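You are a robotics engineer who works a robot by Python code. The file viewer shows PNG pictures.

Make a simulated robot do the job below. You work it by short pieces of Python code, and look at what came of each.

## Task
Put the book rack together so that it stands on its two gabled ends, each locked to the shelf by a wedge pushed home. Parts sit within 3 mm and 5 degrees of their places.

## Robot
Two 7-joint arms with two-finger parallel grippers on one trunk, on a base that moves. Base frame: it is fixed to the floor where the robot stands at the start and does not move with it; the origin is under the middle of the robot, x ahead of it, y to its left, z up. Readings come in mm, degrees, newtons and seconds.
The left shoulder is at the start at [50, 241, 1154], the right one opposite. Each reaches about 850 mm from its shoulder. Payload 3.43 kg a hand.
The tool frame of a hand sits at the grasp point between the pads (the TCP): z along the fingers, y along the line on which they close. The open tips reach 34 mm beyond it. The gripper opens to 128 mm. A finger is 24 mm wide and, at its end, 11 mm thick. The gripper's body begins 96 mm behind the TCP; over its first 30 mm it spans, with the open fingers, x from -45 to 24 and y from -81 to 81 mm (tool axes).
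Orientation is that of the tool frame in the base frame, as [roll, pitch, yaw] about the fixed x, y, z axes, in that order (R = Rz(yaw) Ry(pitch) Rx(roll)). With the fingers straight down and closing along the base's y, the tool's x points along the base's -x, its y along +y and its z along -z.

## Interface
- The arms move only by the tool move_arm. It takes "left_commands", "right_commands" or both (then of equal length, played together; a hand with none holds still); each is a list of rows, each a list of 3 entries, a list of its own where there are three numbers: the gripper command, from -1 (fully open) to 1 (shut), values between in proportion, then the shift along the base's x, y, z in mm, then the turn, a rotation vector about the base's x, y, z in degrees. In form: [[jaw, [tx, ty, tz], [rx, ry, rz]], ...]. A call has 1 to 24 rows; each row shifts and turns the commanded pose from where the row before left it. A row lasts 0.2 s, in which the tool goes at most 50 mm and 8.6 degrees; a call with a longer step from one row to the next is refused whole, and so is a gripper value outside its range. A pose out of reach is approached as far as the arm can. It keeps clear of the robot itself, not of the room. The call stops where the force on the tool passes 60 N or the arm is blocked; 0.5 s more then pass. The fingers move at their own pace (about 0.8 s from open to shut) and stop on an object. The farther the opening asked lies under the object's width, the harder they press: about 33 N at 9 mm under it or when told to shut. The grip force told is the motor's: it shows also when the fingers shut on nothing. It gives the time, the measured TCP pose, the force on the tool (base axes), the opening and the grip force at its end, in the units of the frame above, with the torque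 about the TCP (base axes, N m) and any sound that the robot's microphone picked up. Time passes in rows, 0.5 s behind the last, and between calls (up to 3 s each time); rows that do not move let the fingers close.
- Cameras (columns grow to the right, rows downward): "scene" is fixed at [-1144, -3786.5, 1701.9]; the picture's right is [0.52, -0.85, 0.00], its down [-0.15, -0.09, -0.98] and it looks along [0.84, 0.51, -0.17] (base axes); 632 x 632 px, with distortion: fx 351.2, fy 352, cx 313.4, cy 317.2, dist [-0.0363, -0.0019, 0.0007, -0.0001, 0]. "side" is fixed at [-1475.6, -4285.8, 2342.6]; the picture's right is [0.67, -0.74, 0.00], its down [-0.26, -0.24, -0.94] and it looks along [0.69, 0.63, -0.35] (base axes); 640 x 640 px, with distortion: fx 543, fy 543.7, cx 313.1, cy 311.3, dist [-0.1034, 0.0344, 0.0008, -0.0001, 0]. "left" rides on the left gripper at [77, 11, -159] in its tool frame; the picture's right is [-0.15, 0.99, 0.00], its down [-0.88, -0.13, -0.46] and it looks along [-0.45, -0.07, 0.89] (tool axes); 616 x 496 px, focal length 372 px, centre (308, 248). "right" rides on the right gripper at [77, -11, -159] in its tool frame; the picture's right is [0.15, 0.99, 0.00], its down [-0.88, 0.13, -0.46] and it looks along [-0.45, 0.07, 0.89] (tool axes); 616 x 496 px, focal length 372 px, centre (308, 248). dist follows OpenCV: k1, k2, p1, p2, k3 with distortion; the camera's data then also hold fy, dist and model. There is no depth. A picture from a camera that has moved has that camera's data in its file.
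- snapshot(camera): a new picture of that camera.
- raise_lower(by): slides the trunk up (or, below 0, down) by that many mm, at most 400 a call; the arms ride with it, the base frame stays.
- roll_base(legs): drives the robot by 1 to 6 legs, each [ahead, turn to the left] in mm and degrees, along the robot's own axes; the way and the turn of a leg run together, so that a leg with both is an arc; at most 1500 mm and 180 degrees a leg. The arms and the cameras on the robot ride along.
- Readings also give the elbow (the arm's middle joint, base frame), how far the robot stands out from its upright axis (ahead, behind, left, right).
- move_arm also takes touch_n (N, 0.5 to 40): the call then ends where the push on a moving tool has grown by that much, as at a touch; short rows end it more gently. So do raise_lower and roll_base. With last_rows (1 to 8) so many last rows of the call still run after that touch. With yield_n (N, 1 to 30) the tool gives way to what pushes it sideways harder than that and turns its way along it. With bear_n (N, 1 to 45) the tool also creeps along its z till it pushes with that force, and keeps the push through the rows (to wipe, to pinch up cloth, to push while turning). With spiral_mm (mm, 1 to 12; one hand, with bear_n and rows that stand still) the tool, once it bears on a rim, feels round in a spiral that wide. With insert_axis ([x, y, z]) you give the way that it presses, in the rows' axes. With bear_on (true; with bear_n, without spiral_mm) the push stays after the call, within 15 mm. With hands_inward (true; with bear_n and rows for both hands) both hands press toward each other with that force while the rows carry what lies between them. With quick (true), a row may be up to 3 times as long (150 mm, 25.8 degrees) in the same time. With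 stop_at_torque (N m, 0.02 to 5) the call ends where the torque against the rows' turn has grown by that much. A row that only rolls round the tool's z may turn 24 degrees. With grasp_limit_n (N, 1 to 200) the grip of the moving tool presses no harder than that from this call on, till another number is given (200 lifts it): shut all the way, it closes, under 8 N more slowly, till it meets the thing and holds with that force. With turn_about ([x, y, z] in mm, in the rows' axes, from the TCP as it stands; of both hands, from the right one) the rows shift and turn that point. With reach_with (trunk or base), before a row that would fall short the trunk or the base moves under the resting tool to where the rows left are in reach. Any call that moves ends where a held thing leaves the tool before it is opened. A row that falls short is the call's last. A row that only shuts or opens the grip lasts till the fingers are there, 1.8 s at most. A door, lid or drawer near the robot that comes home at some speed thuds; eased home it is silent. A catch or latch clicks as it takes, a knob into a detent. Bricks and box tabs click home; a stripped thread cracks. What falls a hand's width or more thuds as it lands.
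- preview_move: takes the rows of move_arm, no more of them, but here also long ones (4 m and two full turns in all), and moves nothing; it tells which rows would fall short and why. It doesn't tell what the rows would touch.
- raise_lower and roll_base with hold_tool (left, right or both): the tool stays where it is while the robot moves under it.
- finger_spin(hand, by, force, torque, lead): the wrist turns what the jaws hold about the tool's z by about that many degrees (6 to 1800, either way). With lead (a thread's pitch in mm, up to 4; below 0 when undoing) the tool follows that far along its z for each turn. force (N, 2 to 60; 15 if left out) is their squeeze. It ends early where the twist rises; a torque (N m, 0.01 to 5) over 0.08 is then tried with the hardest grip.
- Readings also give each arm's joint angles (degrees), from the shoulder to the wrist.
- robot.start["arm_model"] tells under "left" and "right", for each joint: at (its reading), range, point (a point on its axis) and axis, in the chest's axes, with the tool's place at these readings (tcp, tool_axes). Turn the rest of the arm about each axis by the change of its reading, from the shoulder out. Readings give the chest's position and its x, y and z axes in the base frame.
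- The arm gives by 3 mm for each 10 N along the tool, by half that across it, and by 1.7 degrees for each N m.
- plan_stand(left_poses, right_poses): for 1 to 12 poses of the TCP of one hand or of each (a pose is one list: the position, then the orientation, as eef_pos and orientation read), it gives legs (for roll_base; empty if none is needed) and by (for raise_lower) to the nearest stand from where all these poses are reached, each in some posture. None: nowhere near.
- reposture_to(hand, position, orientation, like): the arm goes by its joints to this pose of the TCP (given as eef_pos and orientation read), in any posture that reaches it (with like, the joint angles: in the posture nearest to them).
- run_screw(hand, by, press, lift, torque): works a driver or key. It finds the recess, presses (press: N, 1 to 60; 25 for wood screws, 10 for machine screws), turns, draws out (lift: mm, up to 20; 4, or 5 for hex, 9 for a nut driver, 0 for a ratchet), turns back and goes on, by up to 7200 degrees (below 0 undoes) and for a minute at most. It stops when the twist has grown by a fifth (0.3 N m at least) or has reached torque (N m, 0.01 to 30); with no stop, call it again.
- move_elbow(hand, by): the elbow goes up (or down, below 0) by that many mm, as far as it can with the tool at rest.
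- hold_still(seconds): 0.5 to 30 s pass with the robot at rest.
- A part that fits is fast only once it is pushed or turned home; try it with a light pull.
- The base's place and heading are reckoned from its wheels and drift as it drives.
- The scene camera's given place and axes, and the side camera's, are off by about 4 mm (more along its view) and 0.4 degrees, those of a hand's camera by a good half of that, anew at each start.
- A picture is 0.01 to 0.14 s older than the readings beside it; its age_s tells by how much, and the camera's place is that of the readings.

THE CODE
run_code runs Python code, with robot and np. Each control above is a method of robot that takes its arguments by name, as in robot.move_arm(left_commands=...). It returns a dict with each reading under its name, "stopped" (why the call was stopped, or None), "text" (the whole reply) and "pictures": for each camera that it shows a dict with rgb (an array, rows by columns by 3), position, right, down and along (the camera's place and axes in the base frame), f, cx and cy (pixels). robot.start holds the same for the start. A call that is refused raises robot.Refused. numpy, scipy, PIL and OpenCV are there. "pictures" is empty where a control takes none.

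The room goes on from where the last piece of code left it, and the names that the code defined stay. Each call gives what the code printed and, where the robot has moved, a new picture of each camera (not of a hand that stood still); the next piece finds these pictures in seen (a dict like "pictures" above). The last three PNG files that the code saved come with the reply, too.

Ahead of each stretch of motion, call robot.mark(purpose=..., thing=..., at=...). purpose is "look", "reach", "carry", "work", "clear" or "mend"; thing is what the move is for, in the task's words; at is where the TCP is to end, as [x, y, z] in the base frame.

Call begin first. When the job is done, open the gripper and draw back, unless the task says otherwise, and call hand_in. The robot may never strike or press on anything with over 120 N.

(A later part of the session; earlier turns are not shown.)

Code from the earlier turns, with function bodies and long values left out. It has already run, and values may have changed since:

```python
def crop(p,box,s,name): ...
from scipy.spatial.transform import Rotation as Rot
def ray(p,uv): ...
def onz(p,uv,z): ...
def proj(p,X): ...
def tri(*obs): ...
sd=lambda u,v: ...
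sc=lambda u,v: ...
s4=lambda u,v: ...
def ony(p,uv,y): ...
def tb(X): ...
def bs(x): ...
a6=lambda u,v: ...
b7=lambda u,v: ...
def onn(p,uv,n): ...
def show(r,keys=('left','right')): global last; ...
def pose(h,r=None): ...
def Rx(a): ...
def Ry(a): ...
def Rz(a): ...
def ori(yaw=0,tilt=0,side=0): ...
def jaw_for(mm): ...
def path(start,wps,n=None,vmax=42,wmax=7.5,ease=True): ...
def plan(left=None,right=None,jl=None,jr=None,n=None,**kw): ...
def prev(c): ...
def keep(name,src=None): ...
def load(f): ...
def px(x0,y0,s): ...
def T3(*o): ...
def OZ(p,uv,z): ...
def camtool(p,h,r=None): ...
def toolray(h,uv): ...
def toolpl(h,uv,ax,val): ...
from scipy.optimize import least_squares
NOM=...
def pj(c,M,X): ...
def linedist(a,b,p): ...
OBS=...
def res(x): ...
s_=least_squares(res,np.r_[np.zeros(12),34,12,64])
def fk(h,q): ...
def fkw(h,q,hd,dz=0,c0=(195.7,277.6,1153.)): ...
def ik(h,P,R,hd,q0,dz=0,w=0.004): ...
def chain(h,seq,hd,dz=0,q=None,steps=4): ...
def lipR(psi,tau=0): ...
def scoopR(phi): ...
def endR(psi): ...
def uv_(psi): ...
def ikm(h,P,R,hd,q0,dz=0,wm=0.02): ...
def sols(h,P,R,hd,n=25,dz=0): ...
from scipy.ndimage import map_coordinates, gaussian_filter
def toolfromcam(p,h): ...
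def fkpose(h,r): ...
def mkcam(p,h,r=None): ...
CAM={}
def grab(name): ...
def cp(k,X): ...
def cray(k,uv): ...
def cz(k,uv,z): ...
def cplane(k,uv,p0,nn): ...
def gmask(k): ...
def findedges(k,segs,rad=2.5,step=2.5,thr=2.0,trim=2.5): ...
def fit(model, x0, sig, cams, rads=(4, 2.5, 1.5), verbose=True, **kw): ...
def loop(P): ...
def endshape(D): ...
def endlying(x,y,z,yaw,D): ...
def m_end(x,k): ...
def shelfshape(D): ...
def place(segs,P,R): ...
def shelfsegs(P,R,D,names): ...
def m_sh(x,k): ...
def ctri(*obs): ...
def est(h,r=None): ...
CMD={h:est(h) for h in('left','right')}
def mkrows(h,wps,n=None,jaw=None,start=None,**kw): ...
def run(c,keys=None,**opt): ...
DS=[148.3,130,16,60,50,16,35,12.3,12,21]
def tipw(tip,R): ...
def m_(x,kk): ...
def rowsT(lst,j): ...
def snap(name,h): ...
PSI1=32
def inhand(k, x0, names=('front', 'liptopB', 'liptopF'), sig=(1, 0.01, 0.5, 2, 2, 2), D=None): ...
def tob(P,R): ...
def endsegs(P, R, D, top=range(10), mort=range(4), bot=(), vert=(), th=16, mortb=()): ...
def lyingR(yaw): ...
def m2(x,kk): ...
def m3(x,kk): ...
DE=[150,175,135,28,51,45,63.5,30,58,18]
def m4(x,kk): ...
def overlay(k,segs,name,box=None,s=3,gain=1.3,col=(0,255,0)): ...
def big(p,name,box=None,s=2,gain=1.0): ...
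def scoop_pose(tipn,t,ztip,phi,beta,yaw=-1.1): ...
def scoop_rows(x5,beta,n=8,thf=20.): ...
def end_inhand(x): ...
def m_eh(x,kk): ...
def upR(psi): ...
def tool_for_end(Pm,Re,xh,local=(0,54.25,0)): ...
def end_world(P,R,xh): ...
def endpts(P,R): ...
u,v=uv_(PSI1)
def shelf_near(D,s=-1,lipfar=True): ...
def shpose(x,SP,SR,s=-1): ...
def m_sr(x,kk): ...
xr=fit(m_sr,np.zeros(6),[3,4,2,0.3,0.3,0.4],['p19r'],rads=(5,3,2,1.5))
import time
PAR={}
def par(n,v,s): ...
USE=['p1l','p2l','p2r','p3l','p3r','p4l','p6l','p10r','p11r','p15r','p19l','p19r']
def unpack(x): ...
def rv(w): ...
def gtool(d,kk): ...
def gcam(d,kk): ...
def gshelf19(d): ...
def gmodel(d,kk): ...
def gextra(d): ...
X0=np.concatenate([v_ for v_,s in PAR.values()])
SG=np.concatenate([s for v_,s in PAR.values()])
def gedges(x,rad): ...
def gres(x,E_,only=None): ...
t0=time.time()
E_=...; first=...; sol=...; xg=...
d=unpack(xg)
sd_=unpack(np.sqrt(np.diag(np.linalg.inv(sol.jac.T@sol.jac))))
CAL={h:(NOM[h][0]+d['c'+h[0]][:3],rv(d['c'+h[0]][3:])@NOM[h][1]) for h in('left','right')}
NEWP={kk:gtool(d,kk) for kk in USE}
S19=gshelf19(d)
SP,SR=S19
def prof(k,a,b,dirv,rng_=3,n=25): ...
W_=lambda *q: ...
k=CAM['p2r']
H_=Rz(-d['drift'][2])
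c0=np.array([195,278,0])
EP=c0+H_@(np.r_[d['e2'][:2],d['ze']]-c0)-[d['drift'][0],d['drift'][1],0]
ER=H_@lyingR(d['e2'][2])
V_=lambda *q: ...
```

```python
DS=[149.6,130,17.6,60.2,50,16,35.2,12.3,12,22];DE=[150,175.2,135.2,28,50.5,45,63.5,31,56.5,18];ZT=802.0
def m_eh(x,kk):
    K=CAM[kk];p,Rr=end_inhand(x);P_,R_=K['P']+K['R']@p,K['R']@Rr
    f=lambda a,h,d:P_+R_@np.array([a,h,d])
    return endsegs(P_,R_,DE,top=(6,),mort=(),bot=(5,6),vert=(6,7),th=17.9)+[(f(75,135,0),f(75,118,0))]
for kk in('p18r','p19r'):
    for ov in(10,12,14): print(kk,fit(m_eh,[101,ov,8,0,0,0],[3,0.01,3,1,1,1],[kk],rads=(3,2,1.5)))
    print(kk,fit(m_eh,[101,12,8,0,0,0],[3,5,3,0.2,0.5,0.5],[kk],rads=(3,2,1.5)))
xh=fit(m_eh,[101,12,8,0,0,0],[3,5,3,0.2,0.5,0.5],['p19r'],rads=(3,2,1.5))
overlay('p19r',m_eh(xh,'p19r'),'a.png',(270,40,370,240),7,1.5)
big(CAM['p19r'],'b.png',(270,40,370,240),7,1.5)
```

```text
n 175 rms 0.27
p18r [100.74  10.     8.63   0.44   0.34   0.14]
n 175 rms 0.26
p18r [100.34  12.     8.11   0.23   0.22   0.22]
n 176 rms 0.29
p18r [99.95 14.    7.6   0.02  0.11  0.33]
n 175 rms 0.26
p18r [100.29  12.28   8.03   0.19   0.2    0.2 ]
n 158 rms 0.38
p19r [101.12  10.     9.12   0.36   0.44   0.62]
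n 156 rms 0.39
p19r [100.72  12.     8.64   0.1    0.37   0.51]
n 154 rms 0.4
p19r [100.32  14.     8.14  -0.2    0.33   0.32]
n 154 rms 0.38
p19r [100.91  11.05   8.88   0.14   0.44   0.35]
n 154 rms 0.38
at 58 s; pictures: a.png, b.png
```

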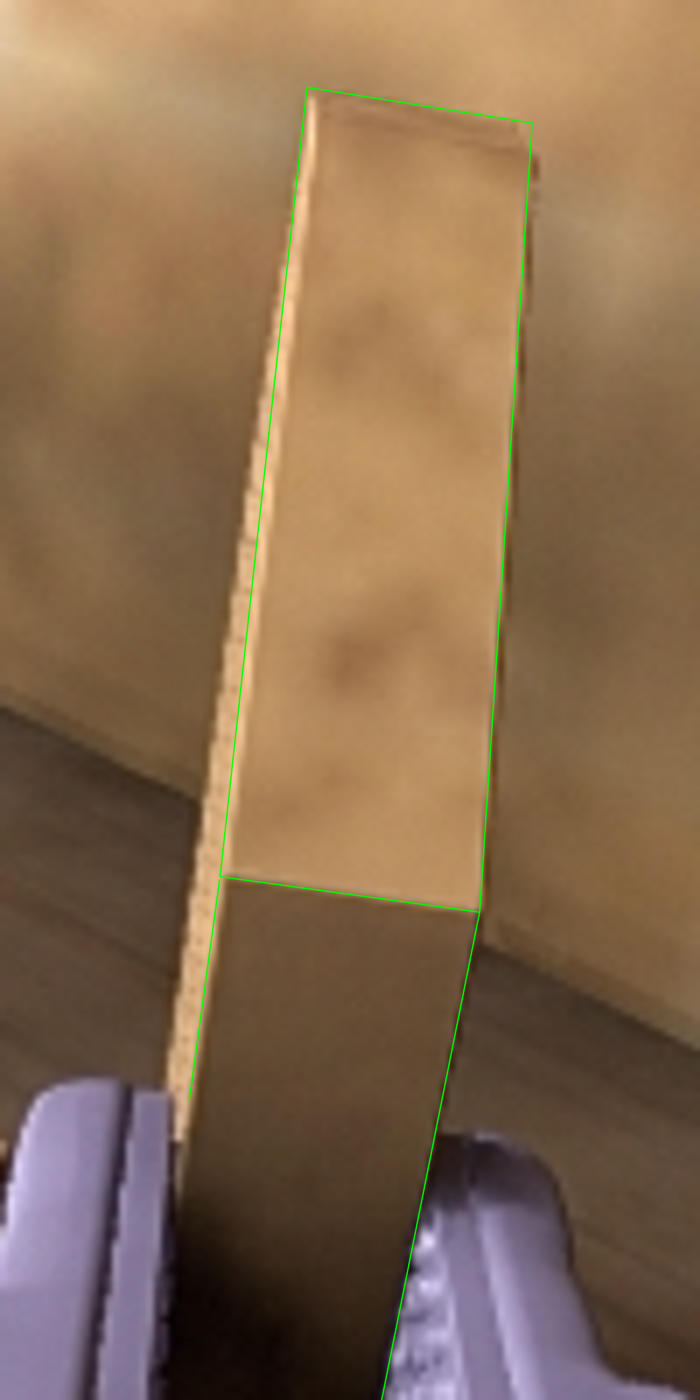

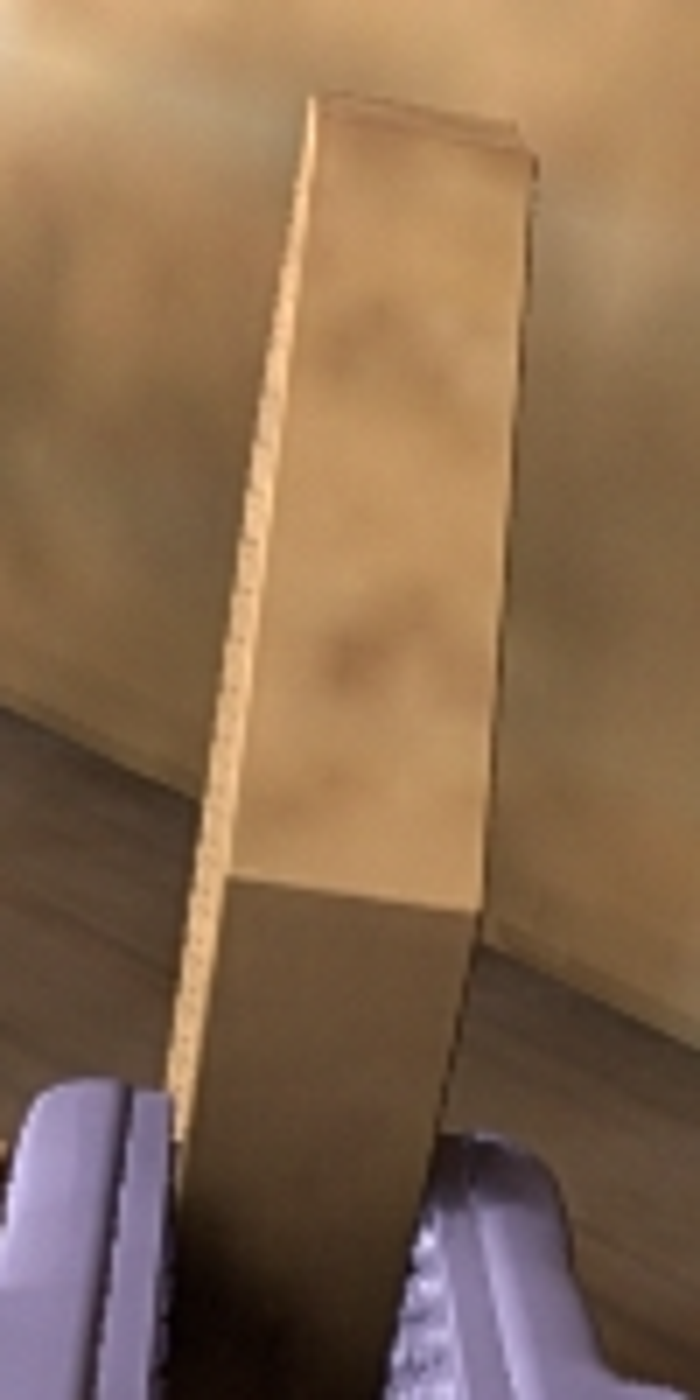

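```python
def m_eh(x,kk,vert=(6,7,8)):
    K=CAM[kk];p,Rr=end_inhand(x);P_,R_=K['P']+K['R']@p,K['R']@Rr
    f=lambda a,h,d:P_+R_@np.array([a,h,d])
    return endsegs(P_,R_,DE,top=(),mort=(),bot=(5,6),vert=vert,th=17.9)+[(f(75,135,0),f(75,118,0))]
g7=px(270,40,7)
def solve_eh(kk,pts,ov,x0=(100,7)):
    def f(y):
        sg=m_eh([y[0],ov,y[1],0,0,0],kk)[2:5];return [linedist(*cp(CAM[kk],s),np.array(p)) for s,p in zip(sg,pts)]
    s=least_squares(f,x0);return s.x,s.fun
for ov in(10,12,14,16,18,20): print(ov,solve_eh('p19r',[g7(352,893),g7(425,131),g7(422,106)],ov))
for ov in(12,14,16,18):
    y=solve_eh('p19r',[g7(352,893),g7(425,131),g7(422,106)],ov)[0]
    print(fit(m_eh,[y[0],ov,y[1],0,0,0],[3,0.01,3,1,1,1],['p19r'],rads=(1.2,1.0)),fit(m_eh,[y[0],ov,y[1],0,0,0],[3,0.01,3,1,1,1],['p18r'],rads=(1.2,1.0)))
y=solve_eh('p19r',[g7(352,893),g7(425,131),g7(422,106)],16)[0]
overlay('p19r',m_eh([y[0],16,y[1],0,0,0],'p19r'),'a.png',(290,40,360,180),9,1.5)
big(CAM['p18r'],'b.png',(290,40,360,180),9,2.2)
```

```text
10 (array([101.36,   6.88]), array([ 0.34, -1.11,  0.85]))
12 (array([100.96,   6.51]), array([ 0.28, -0.94,  0.72]))
14 (array([100.56,   6.14]), array([ 0.23, -0.76,  0.59]))
16 (array([100.15,   5.78]), array([ 0.17, -0.58,  0.45]))
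18 (array([99.74,  5.42]), array([ 0.12, -0.4 ,  0.31]))
20 (array([99.34,  5.06]), array([ 0.06, -0.22,  0.17]))
n 134 rms 0.26
n 141 rms 0.16
[101.23  12.     6.48   0.06   0.07   0.22] [100.82  12.     6.09   0.18  -0.02  -0.14]
n 136 rms 0.3
n 142 rms 0.15
[100.81  14.     6.09  -0.18   0.01   0.23] [100.41  14.     5.72  -0.04  -0.1   -0.05]
n 132 rms 0.33
n 142 rms 0.21
[100.38  16.     5.74  -0.45  -0.03   0.16] [100.    16.     5.31  -0.26  -0.18   0.02]
n 111 rms 0.31
n 142 rms 0.27
[99.95 18.    5.41 -0.33 -0.39  1.25] [99.58 18.    4.94 -0.5  -0.25  0.06]
at 58 s; pictures: a.png, b.png
```

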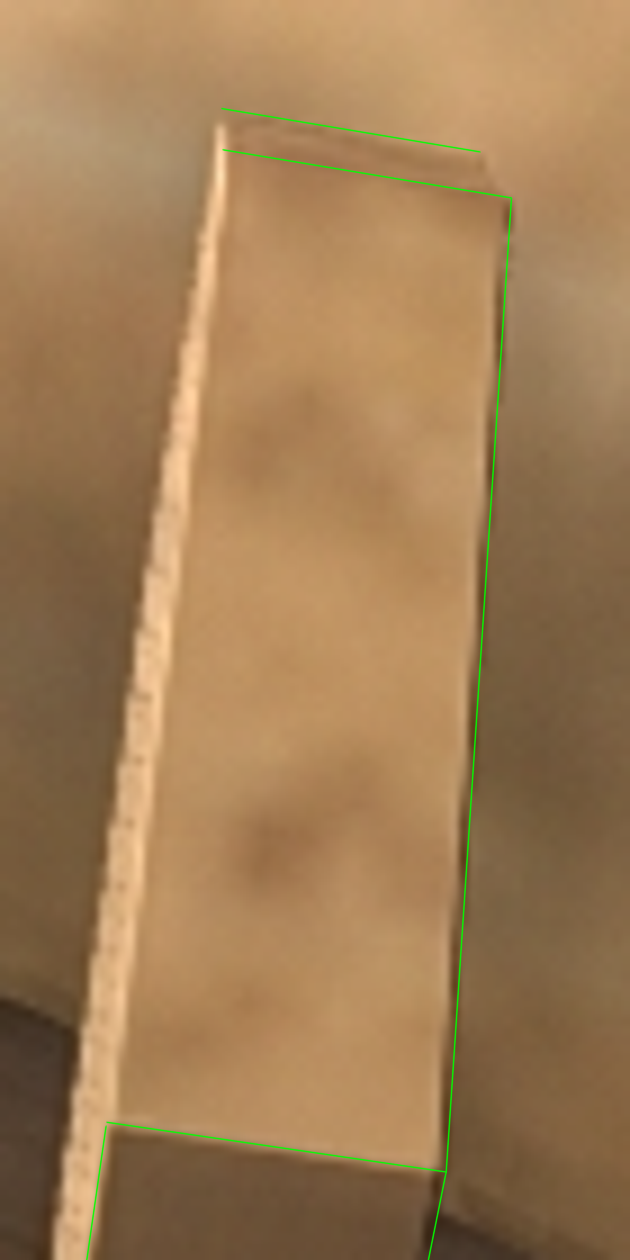

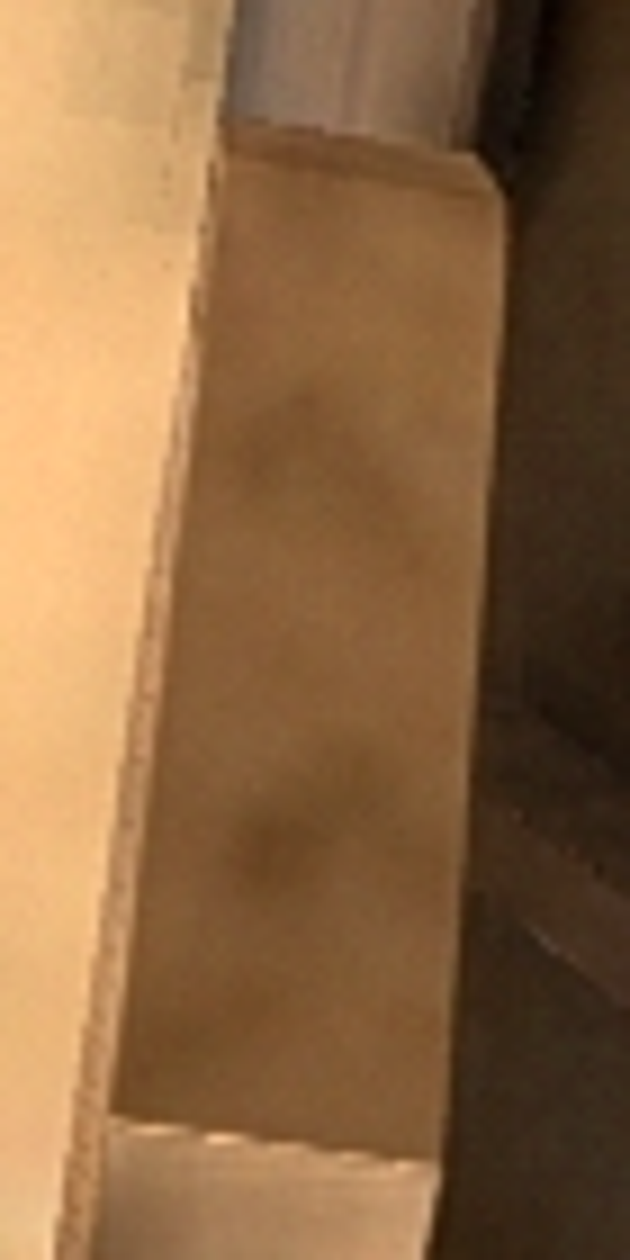

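```python
XH=np.array([101.0,12.8,6.3,0,0,0.2])
print('shelf',SP,Rot.from_matrix(SR).as_euler('xyz',degrees=True))
EB=np.array([[-1,0,0],[0,0,1],[0,1,0.]])
def fit_target(SPx,SRx,gam,dl,ea,eh,dep,xh):
    # SRx: frame with x = away from the hand, y = into the shelf, z = up; SPx: far top corner of the tenon's tip
    Re=SRx@Rz(gam)@Rx(-dl)@EB
    return tool_for_end(SPx,Re,xh,local=(-25.25+ea,63.5-eh,-dep))
def relstate(k,Tc,SRx,xh):
    Pe,Re=end_world(k['P'],k['R'],xh);q=Re.T@(Tc-Pe);M=SRx.T@Re@EB.T
    a=Rot.from_matrix(M).as_euler('ZXY',degrees=True)
    return dict(ea=round(q[0]+25.25,2),eh=round(63.5-q[1],2),dep=round(-q[2],2),gam=round(a[0],2),dl=round(-a[1],2),roll=round(a[2],2),feet=round(endpts(Pe,Re)[:,2].min()-ZT,1))
Tc=SP+SR@[25,-209.8,-0.3]
print(relstate(CAM['p19r'],Tc,SR,XH))
CMD['right']=(CAM['p19r']['P'],CAM['p19r']['R'])
w=fit_target(Tc,SR,5.5,11,2.5,2,-5,XH)
r=run(plan(right=[w],jr=1,n=5))
def look(name,xh=None,s=-1,lipfar=True,x0=None):
    global SP,SR
    k=snap(name,'right');g=shelf_near(DS,s,lipfar);g=[q for i,q in enumerate(g) if not(lipfar and i in(6,14))]
    m=lambda x,kk:place(g,*shpose(x,SP,SR,s))
    x=fit(m,np.zeros(6) if x0 is None else x0,[0.8,1.5,0.8,0.1,0.1,0.1],[name+'r'],rads=(4,2.5,1.5));print('shelf shift',x)
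    overlay(k,m(x,0),'a.png',(0,40,400,340),4,1.6)
    return k,shpose(x,SP,SR,s)
k,(SP2,SR2)=look('p20');print(relstate(k,SP2+SR2@[25,-209.8,-0.3],SR2,XH))
print(fit(m_eh,XH,[3,0.01,3,0.2,1,1],['p20r'],rads=(1.2,1.0)))
```

```text
shelf [682.63 501.08 869.35] [ 0.22  0.21 31.89]
{'ea': np.float64(-10.0), 'eh': np.float64(6.34), 'dep': np.float64(-16.78), 'gam': np.float64(9.25), 'dl': np.float64(0.28), 'roll': np.float64(1.55), 'feet': np.float64(7.8)}
stopped: None t 59.8
right tb [727.1 260.3 914.7] x [-0.02  0.21  0.98] y [ 0.6  -0.78  0.19] z [ 0.8   0.58 -0.11] F [-0.2  0.3 -3.1] Tq [-0.15  0.21 -0.01] open 17.6 ff 33.0 J [75.9, 11.2, -113.6, 92.6, -44.7, -33.9, -64.4]
  est [727.2  259.5  914.78] cmd-est [-1.23  1.38 -2.84] [-0.03 -0.08 -0.02]
n 394 rms 0.17
shelf shift [ 0.36  1.06 -0.58 -0.06 -0.15 -0.01]
{'ea': np.float64(2.18), 'eh': np.float64(4.03), 'dep': np.float64(-7.8), 'gam': np.float64(5.58), 'dl': np.float64(10.87), 'roll': np.float64(0.2), 'feet': np.float64(8.5)}
n 136 rms 0.27
[101.05  12.8    6.23   0.1   -0.01   0.48]
at 60 s; pictures: scene, right, side, a.png
```

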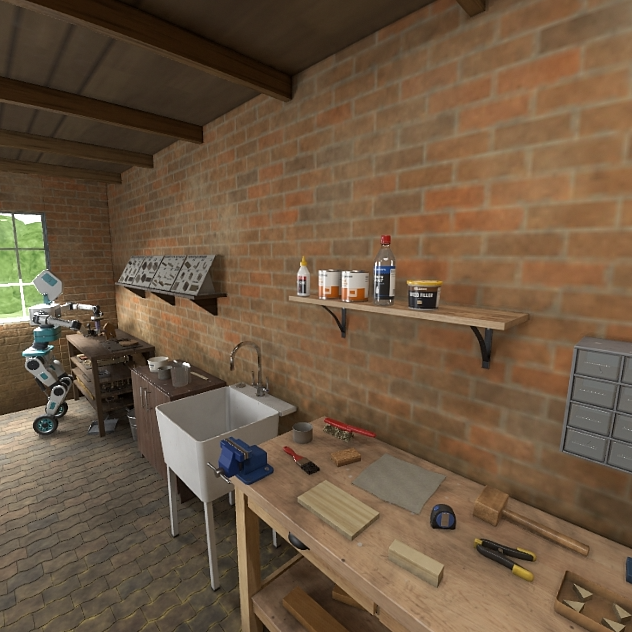

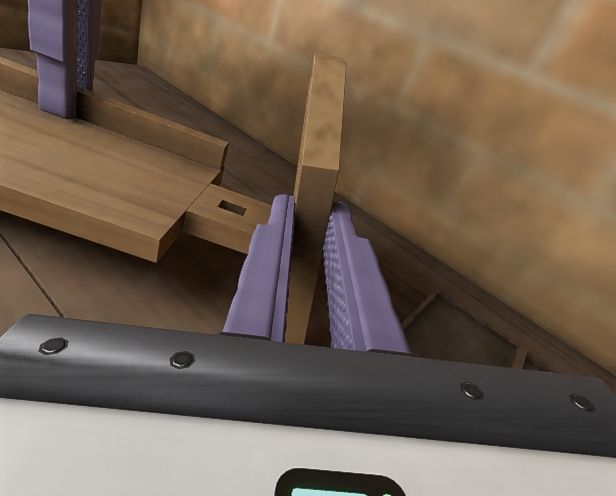

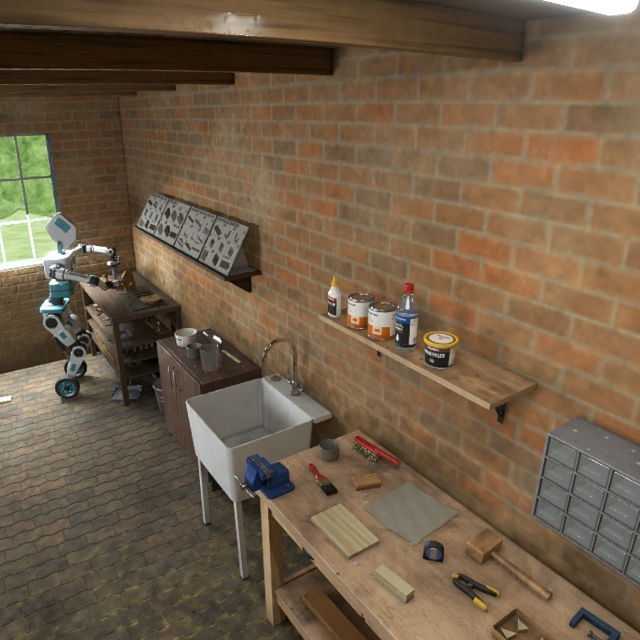

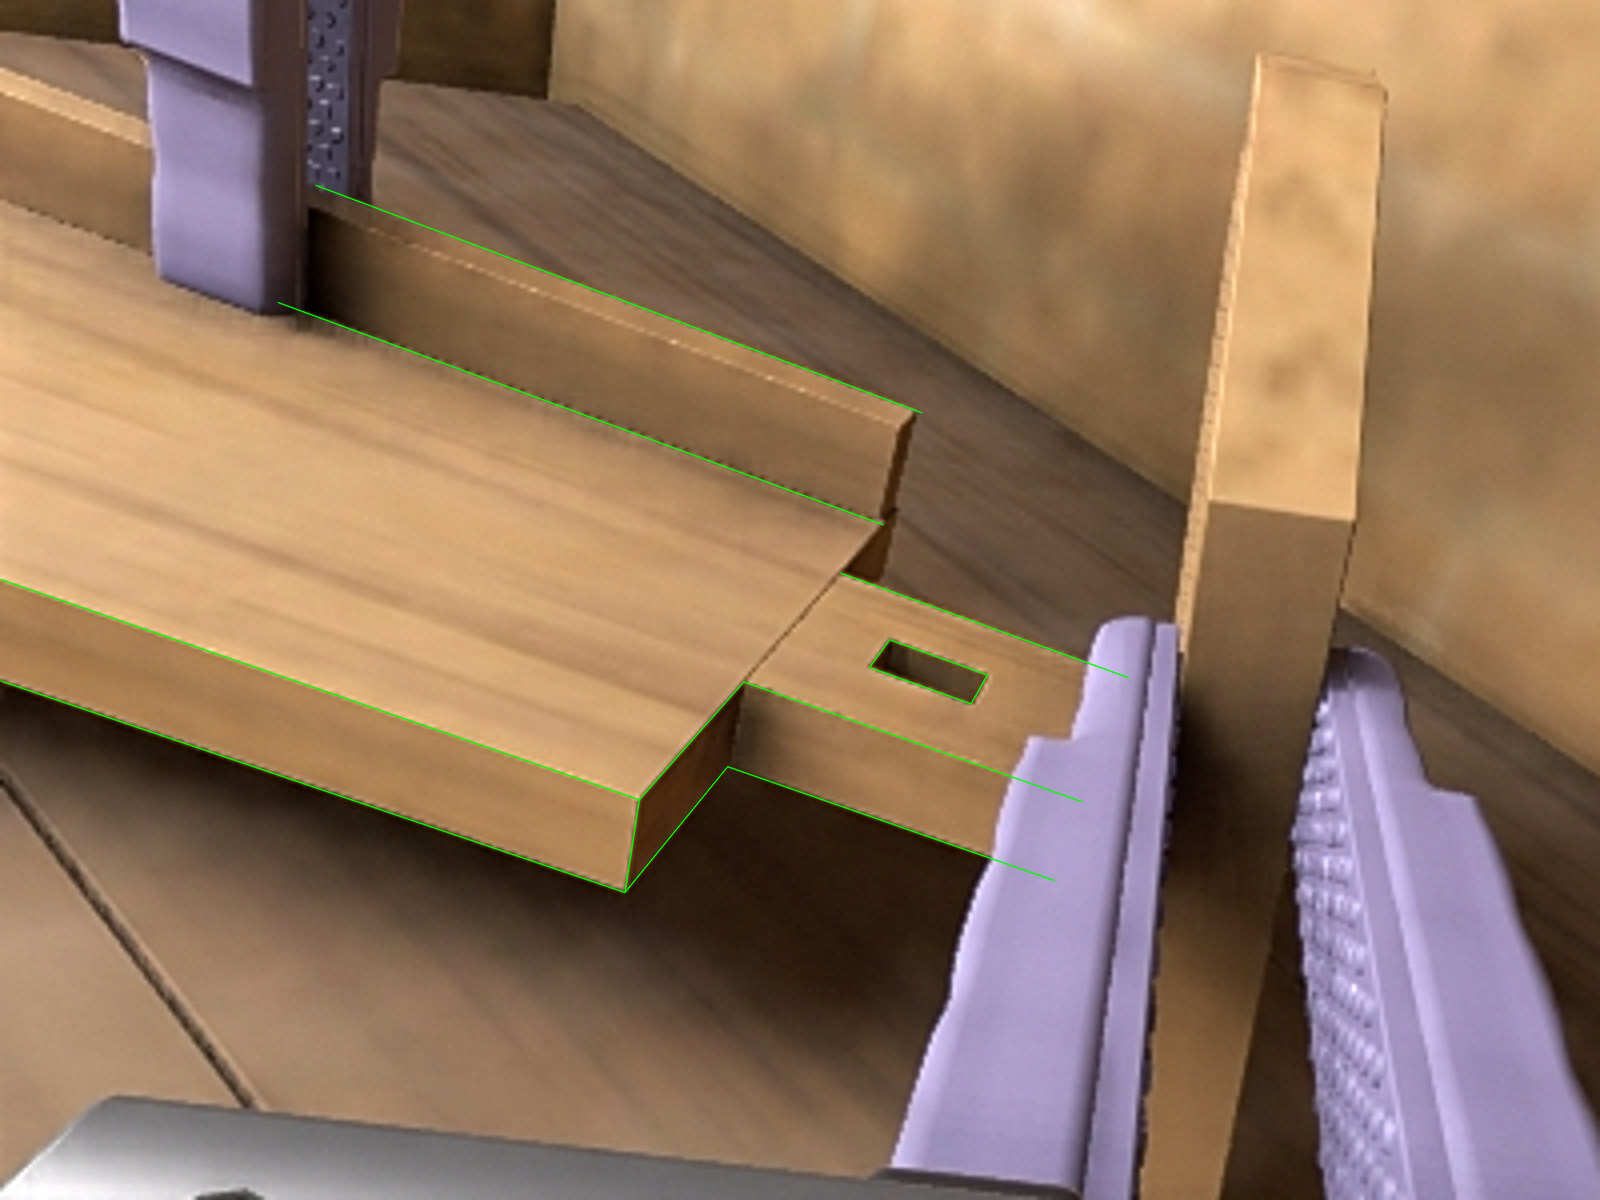

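```python
robot.mark(purpose='work',thing='gabled end',at=bs(w[0]+65*u).round().tolist())
Pe,Re=end_world(k['P'],k['R'],XH)
rows=rowsT([Re@[0,-0.8,3],Re@[0,-0.7,3]]+[Re@[0,0,1.2]]*9,1)
r=run({'right_commands':rows},keys=('left','right'),touch_n=2.5)
def state(name,xh,s=-1,lipfar=True,x0=None):
    global SP,SR,RS,KK
    KK,(SP,SR)=look(name,s=s,lipfar=lipfar,x0=x0)
    Sx=SR if s<0 else SR@Rz(180)
    RS=relstate(KK,SP+Sx@[25,-209.8,-0.3],Sx,xh);print({a:float(b) for a,b in RS.items()})
SP,SR=SP2,SR2
state('p21',XH)
```

```text
stopped: None t 62.2
left tb [740.6 521.5 901.4] x [ 0.52 -0.85 -0.01] y [-0.85 -0.52  0.01] z [-0.01 -0.   -1.  ] F [-1.7  1.1 -6.1] Tq [ 0.12 -0.24 -0.19] open 11.8 ff 32.8 J [94.2, 78.2, -97.6, 102.9, -89.4, 86.8, -11.5]
right tb [719.5 270.5 908.4] x [-0.02  0.22  0.98] y [ 0.59 -0.79  0.19] z [ 0.81  0.58 -0.11] F [ 1.5 -0.9 -3. ] Tq [-0.21  0.14 -0.24] open 17.6 ff 32.9 J [75.0, 9.9, -114.2, 93.6, -42.9, -36.7, -66.8]
  est [718.8  270.18 909.08] cmd-est [-2.71  3.58 -1.74] [ 0.   -0.01  0.47]
n 391 rms 0.17
shelf shift [ 0.13  1.02 -0.65  0.26 -0.04 -0.26]
{'ea': 1.88, 'eh': 1.67, 'dep': 4.95, 'gam': 5.38, 'dl': 11.16, 'roll': 0.25, 'feet': 3.0}
at 62 s; pictures: scene, right, side, a.png
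```

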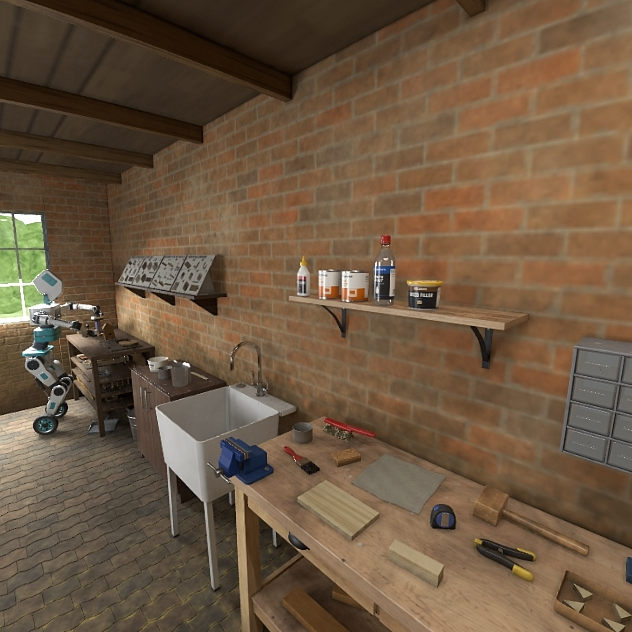

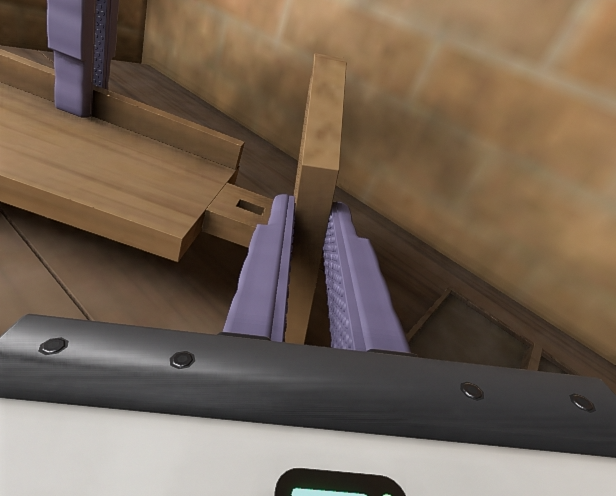

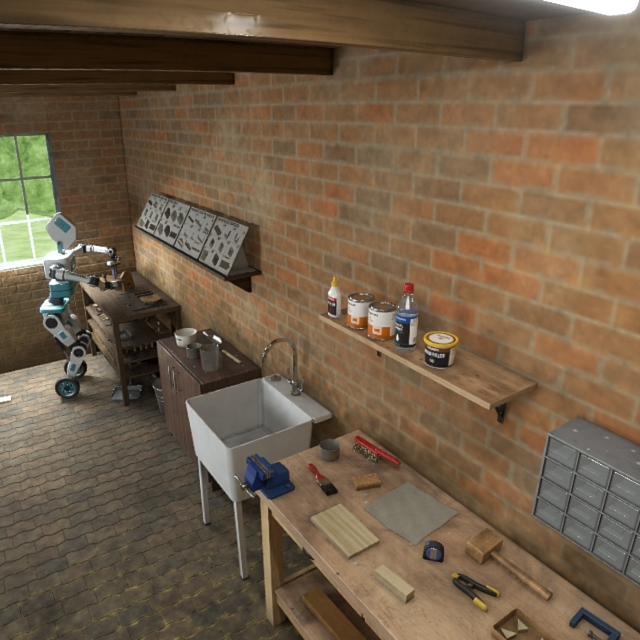

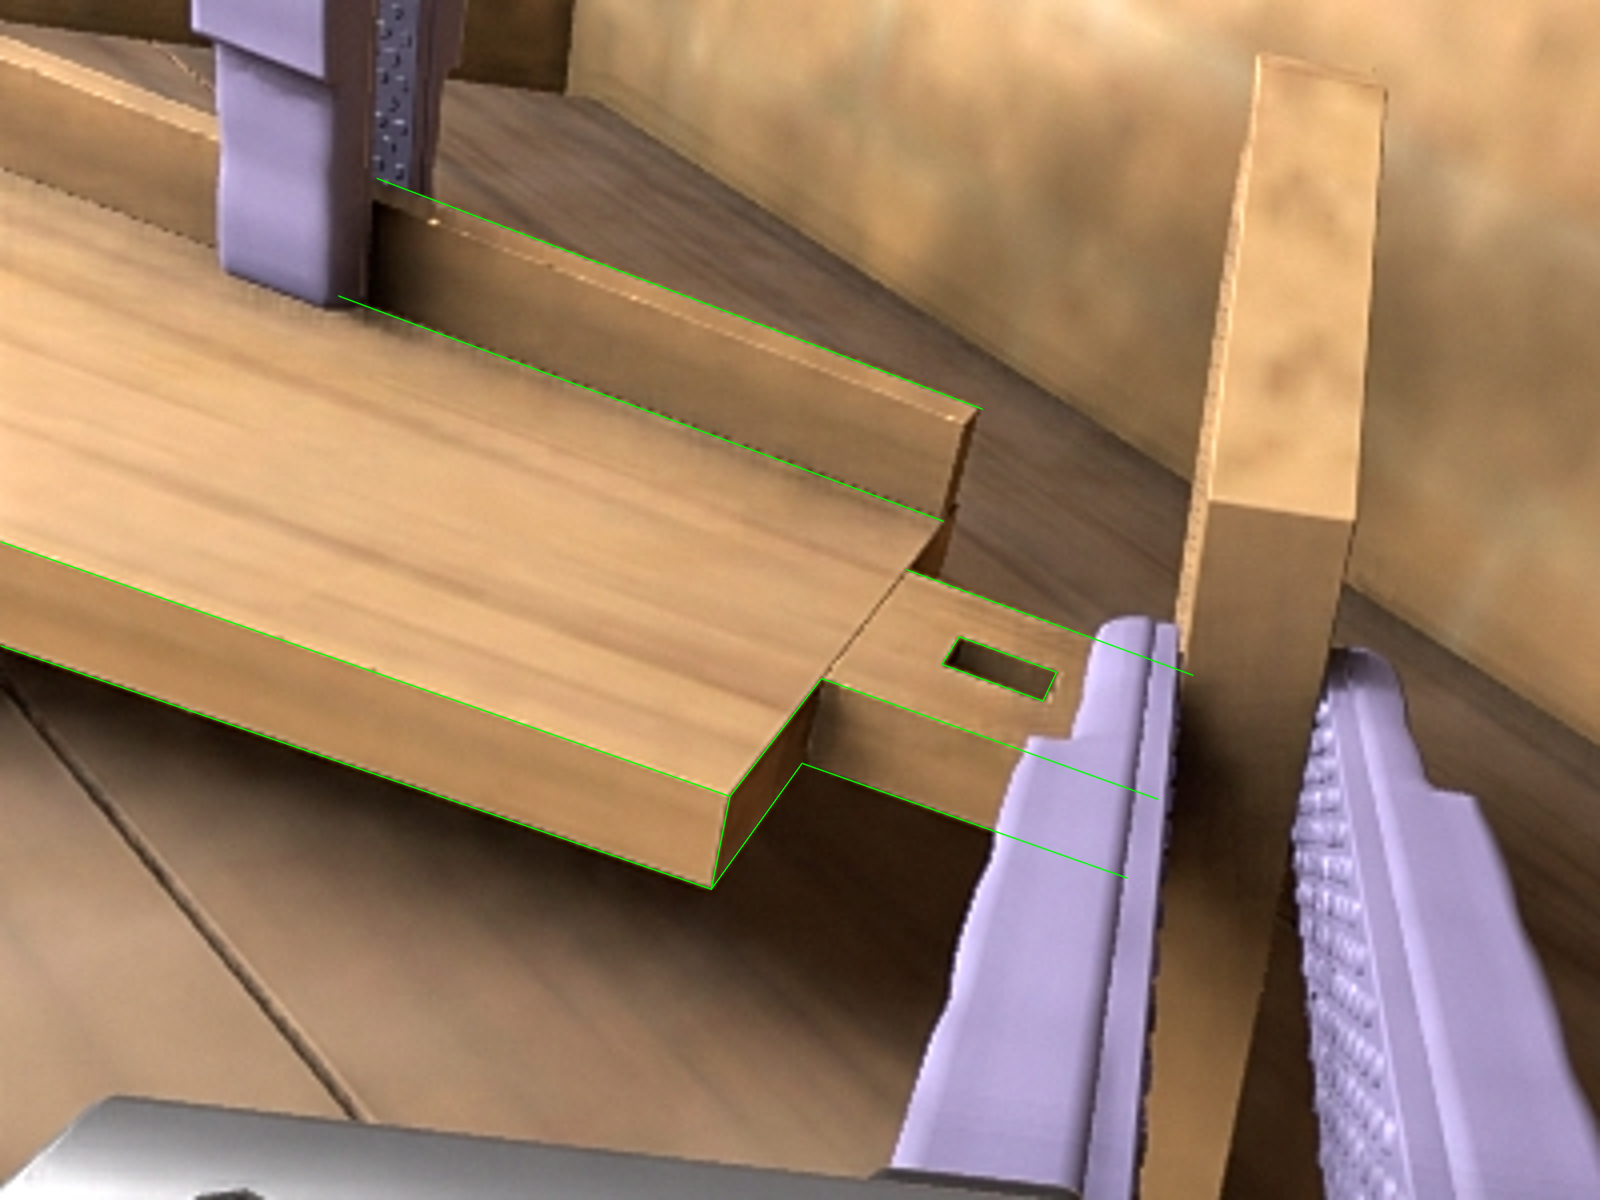

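```python
def ehfit(kk,xh): return fit(m_eh,xh,[3,0.01,3,0.15,1,1],[kk],rads=(2,1.2,1.0),verbose=False)
xa=ehfit('p20r',XH);xb=ehfit('p21r',XH);print(xa,xb)
print({a:float(b) for a,b in relstate(KK,SP+SR@[25,-209.8,-0.3],SR,xb).items()})
```

```text
[101.05  12.8    6.23   0.09  -0.01   0.47] [101.04  12.8    6.14   0.03   0.08   0.1 ]
{'ea': 1.77, 'eh': 1.35, 'dep': 4.7, 'gam': 5.29, 'dl': 11.25, 'roll': 0.39, 'feet': 2.6}
at 62 s; pictures: none, as the robot has not moved
```

```python
XH=np.array([101.05,12.8,6.2,0.05,0,0.3])
Pe,Re=end_world(KK['P'],KK['R'],XH)
dl_=np.array([0,0,4.0]);dr=dl_+Re@[3.8,-3.2,-1.2]
c={'left_commands':rowsT([dl_/4]*4+[[0,0,0]]*3,1),'right_commands':rowsT([dr/4]*4+[[0,0,0]]*3,1)}
def forces():
    u_=Rz(PSI)@[0,1,0];v_=Rz(PSI)@[1,0,0];Mx=np.stack([v_,u_,[0,0,1]])
    for h in('left','right'): print(h,'F(v,u,z)',Mx@tb(last[h+'_force']),'T',Mx@tb(last[h+'_wrist_torque']))
PSI=PSI1
r=run(c);forces();state('p22',XH)
```

```text
stopped: None t 63.9
left tb [740.5 520.6 905.7] x [ 0.52 -0.86 -0.01] y [-0.86 -0.52  0.01] z [-0.01  0.   -1.  ] F [-3.7 -0.1 -6.4] Tq [ 0.23 -0.24 -0.46] open 11.8 ff 33.0 J [94.5, 77.9, -97.3, 102.8, -89.1, 87.6, -11.8]
right tb [714.6 268.6 910.4] x [-0.03  0.21  0.98] y [ 0.59 -0.79  0.18] z [ 0.81  0.58 -0.1 ] F [ 2.4 -0.6 -2.3] Tq [-0.08  0.07 -0.2 ] open 17.6 ff 33.0 J [75.0, 10.5, -114.1, 94.4, -43.3, -36.8, -66.8]
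  est [740.5  520.01 906.37] cmd-est [ 1.36 -3.07  2.13] [-0.28 -0.51  0.93]
  est [715.   268.55 911.09] cmd-est [-0.89  1.49 -2.65] [-0.25  0.19  0.37]
left F(v,u,z) [-3.16  1.9  -6.4 ] T [ 0.07 -0.33 -0.46]
right F(v,u,z) [ 1.74 -1.74 -2.3 ] T [-0.03  0.1  -0.2 ]
n 389 rms 0.2
shelf shift [-1.9   0.83  1.88  0.4  -0.16 -0.33]
{'ea': 0.24, 'eh': 2.14, 'dep': 4.5, 'gam': 5.86, 'dl': 11.5, 'roll': 0.23, 'feet': 5.5}
at 64 s; pictures: scene, left, side, a.png
```

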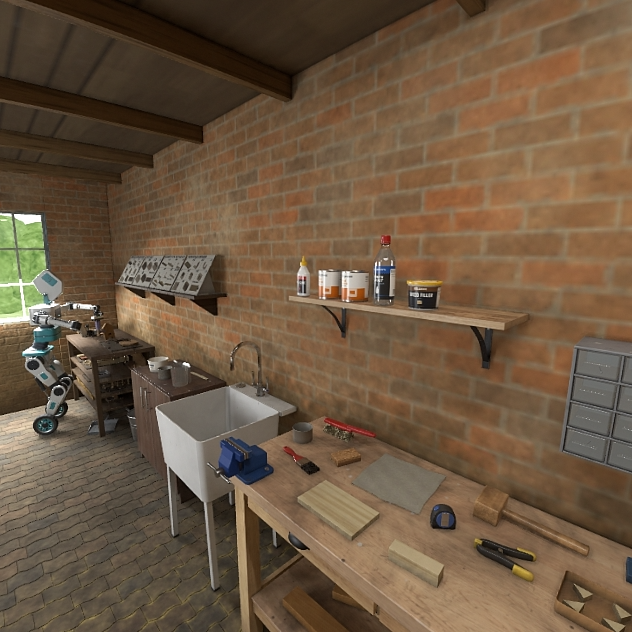

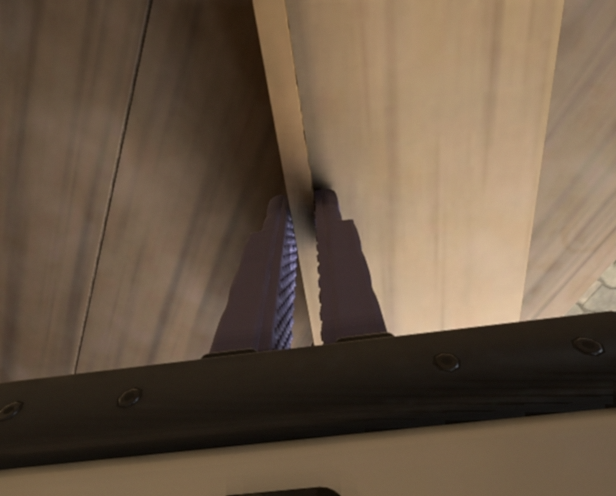

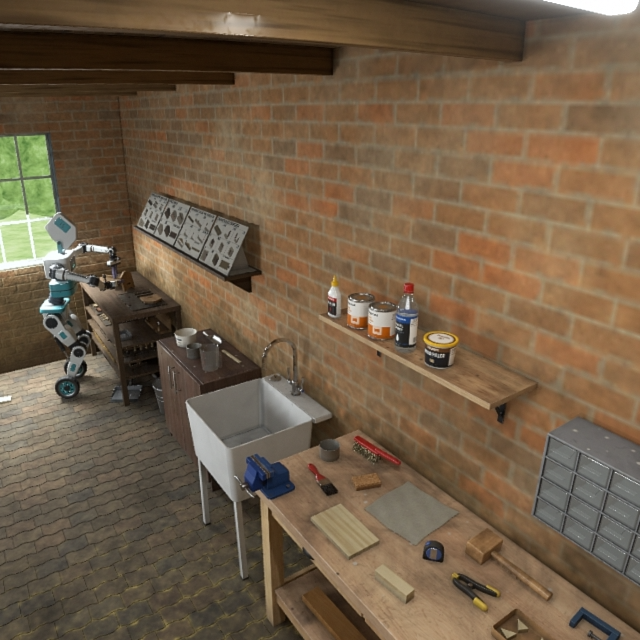

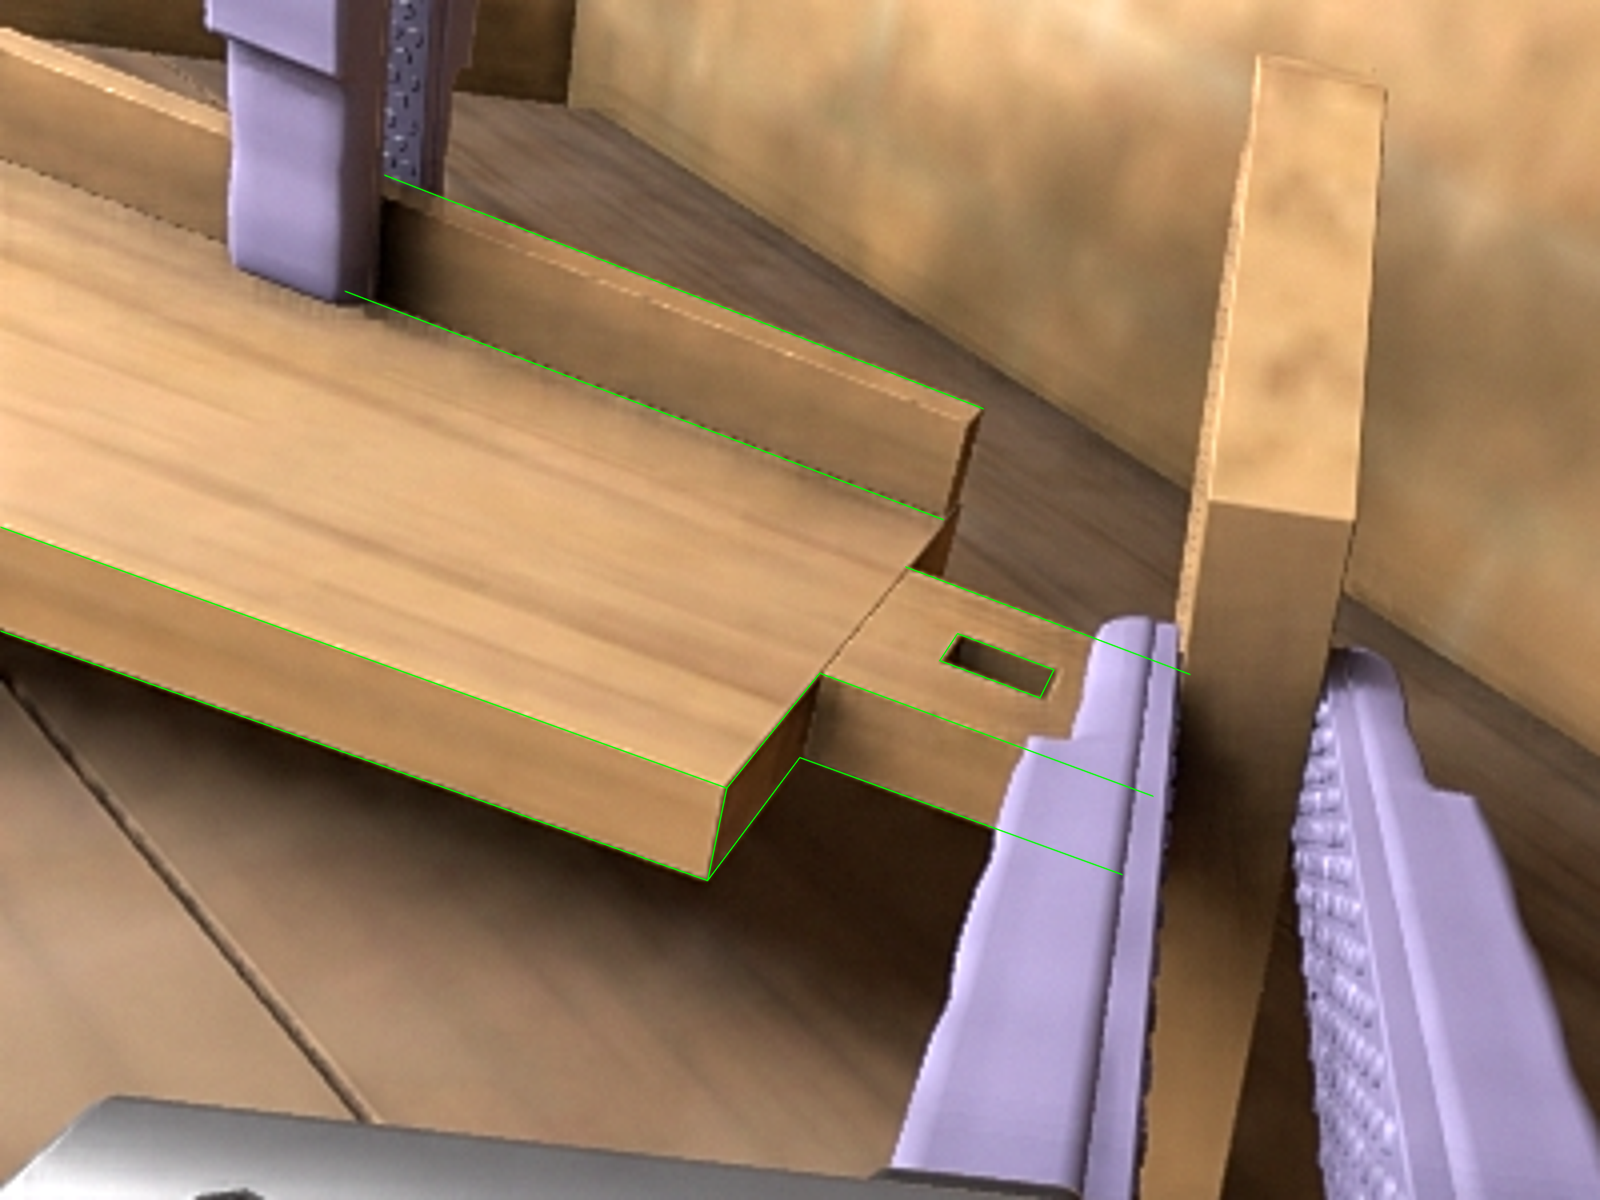

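```python
Pl,Rl=NEWP['p19l'];SH_IN=(Rl.T@(S19[0]-Pl),Rl.T@S19[1])
def shelf_left(name=None):
    P,R=est('left')
    if name: K=snap(name,'left');P,R=K['P'],K['R']
    return P+R@SH_IN[0],R@SH_IN[1]
def state(name,xh,s=-1,lipfar=True,draw=True):
    global SP,SR,RS,KK
    SP0,SR0=shelf_left(name);KK=snap(name,'right');g=shelf_near(DS,s,lipfar);g=[q for i,q in enumerate(g) if not(lipfar and i in(6,14))]
    def m(x,kk):
        sg=place(g,*shpose(x,SP0,SR0,s));Pe,Re=end_world(KK['P'],KK['R'],xh);out=[]
        for a,b in sg:   # clip what lies in or behind the end
            da,db=(a-Pe)@Re[:,2]-DCLIP,(b-Pe)@Re[:,2]-DCLIP
            if da<0 and db<0: out.append((a,a+[0,0,0.01]));continue
            if da<0: a=a+(b-a)*da/(da-db)
            elif db<0: b=b+(a-b)*db/(db-da)
            out.append((a,b))
        return out
    x=fit(m,np.zeros(6),[0.7,0.9,0.7,0.1,0.1,0.1],[name+'r'],rads=(3,2,1.5));print('shelf shift',x)
    if draw: overlay(KK,m(x,0),'a.png',(0,40,400,340),4,1.6)
    SP,SR=shpose(x,SP0,SR0,s);Sx=SR if s<0 else SR@Rz(180)
    RS=relstate(KK,SP+Sx@[25,-209.8,-0.3],Sx,xh);print({a:float(b) for a,b in RS.items()})
    Sx0=SR0 if s<0 else SR0@Rz(180);print('by readings',{a:float(b) for a,b in relstate(KK,SP0+Sx0@[25,-209.8,-0.3],Sx0,xh).items()})
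DCLIP=6
state('p22',XH,draw=False)
```

```text
n 389 rms 0.17
shelf shift [-0.4   2.29 -1.23  0.06 -0.17 -0.14]
{'ea': 2.65, 'eh': 1.19, 'dep': 5.42, 'gam': 6.17, 'dl': 11.37, 'roll': -0.08, 'feet': 5.5}
by readings {'ea': 2.39, 'eh': 0.47, 'dep': 7.88, 'gam': 5.99, 'dl': 11.32, 'roll': -0.26, 'feet': 5.5}
at 64 s; pictures: none, as the robot has not moved
```

```python
Pe,Re=end_world(KK['P'],KK['R'],XH)
dr=Re@[-1.2,-3.0,-1.2]
r=run({'right_commands':rowsT([dr/3]*3+[[0,0,0]]*3,1)},keys=('left','right'));forces();state('p23',XH,draw=False)
```

```text
stopped: None t 65.2
left tb [741.1 520.7 905.3] x [ 0.52 -0.85 -0.02] y [-0.85 -0.52  0.01] z [-0.01  0.01 -1.  ] F [-0.5 -2.5 -9.7] Tq [ 0.5  -0.11 -0.31] open 11.8 ff 33.2 J [94.5, 77.5, -97.4, 102.6, -89.4, 87.9, -11.3]
right tb [717.9 269.  907.4] x [-0.03  0.2   0.98] y [ 0.6  -0.78  0.18] z [ 0.8   0.59 -0.1 ] F [0.9 1.4 0.5] Tq [ 0.21 -0.06  0.15] open 17.6 ff 33.0 J [74.0, 10.8, -113.5, 93.1, -46.1, -35.3, -64.9]
  est [717.8  268.17 907.98] cmd-est [-1.69  1.21 -2.27] [-0.66  0.34 -0.25]
left F(v,u,z) [-1.77 -1.84 -9.7 ] T [ 0.37 -0.35 -0.31]
right F(v,u,z) [1.49 0.66 0.5 ] T [ 0.15 -0.16  0.15]
n 389 rms 0.18
shelf shift [-0.44  2.2  -1.64  0.13 -0.14 -0.19]
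{'ea': 2.67, 'eh': 1.18, 'dep': 5.37, 'gam': 6.5, 'dl': 11.64, 'roll': -0.18, 'feet': 2.6}
by readings {'ea': 2.35, 'eh': 0.0, 'dep': 7.8, 'gam': 6.28, 'dl': 11.52, 'roll': -0.34, 'feet': 2.6}
at 65 s; pictures: scene, right, side
```

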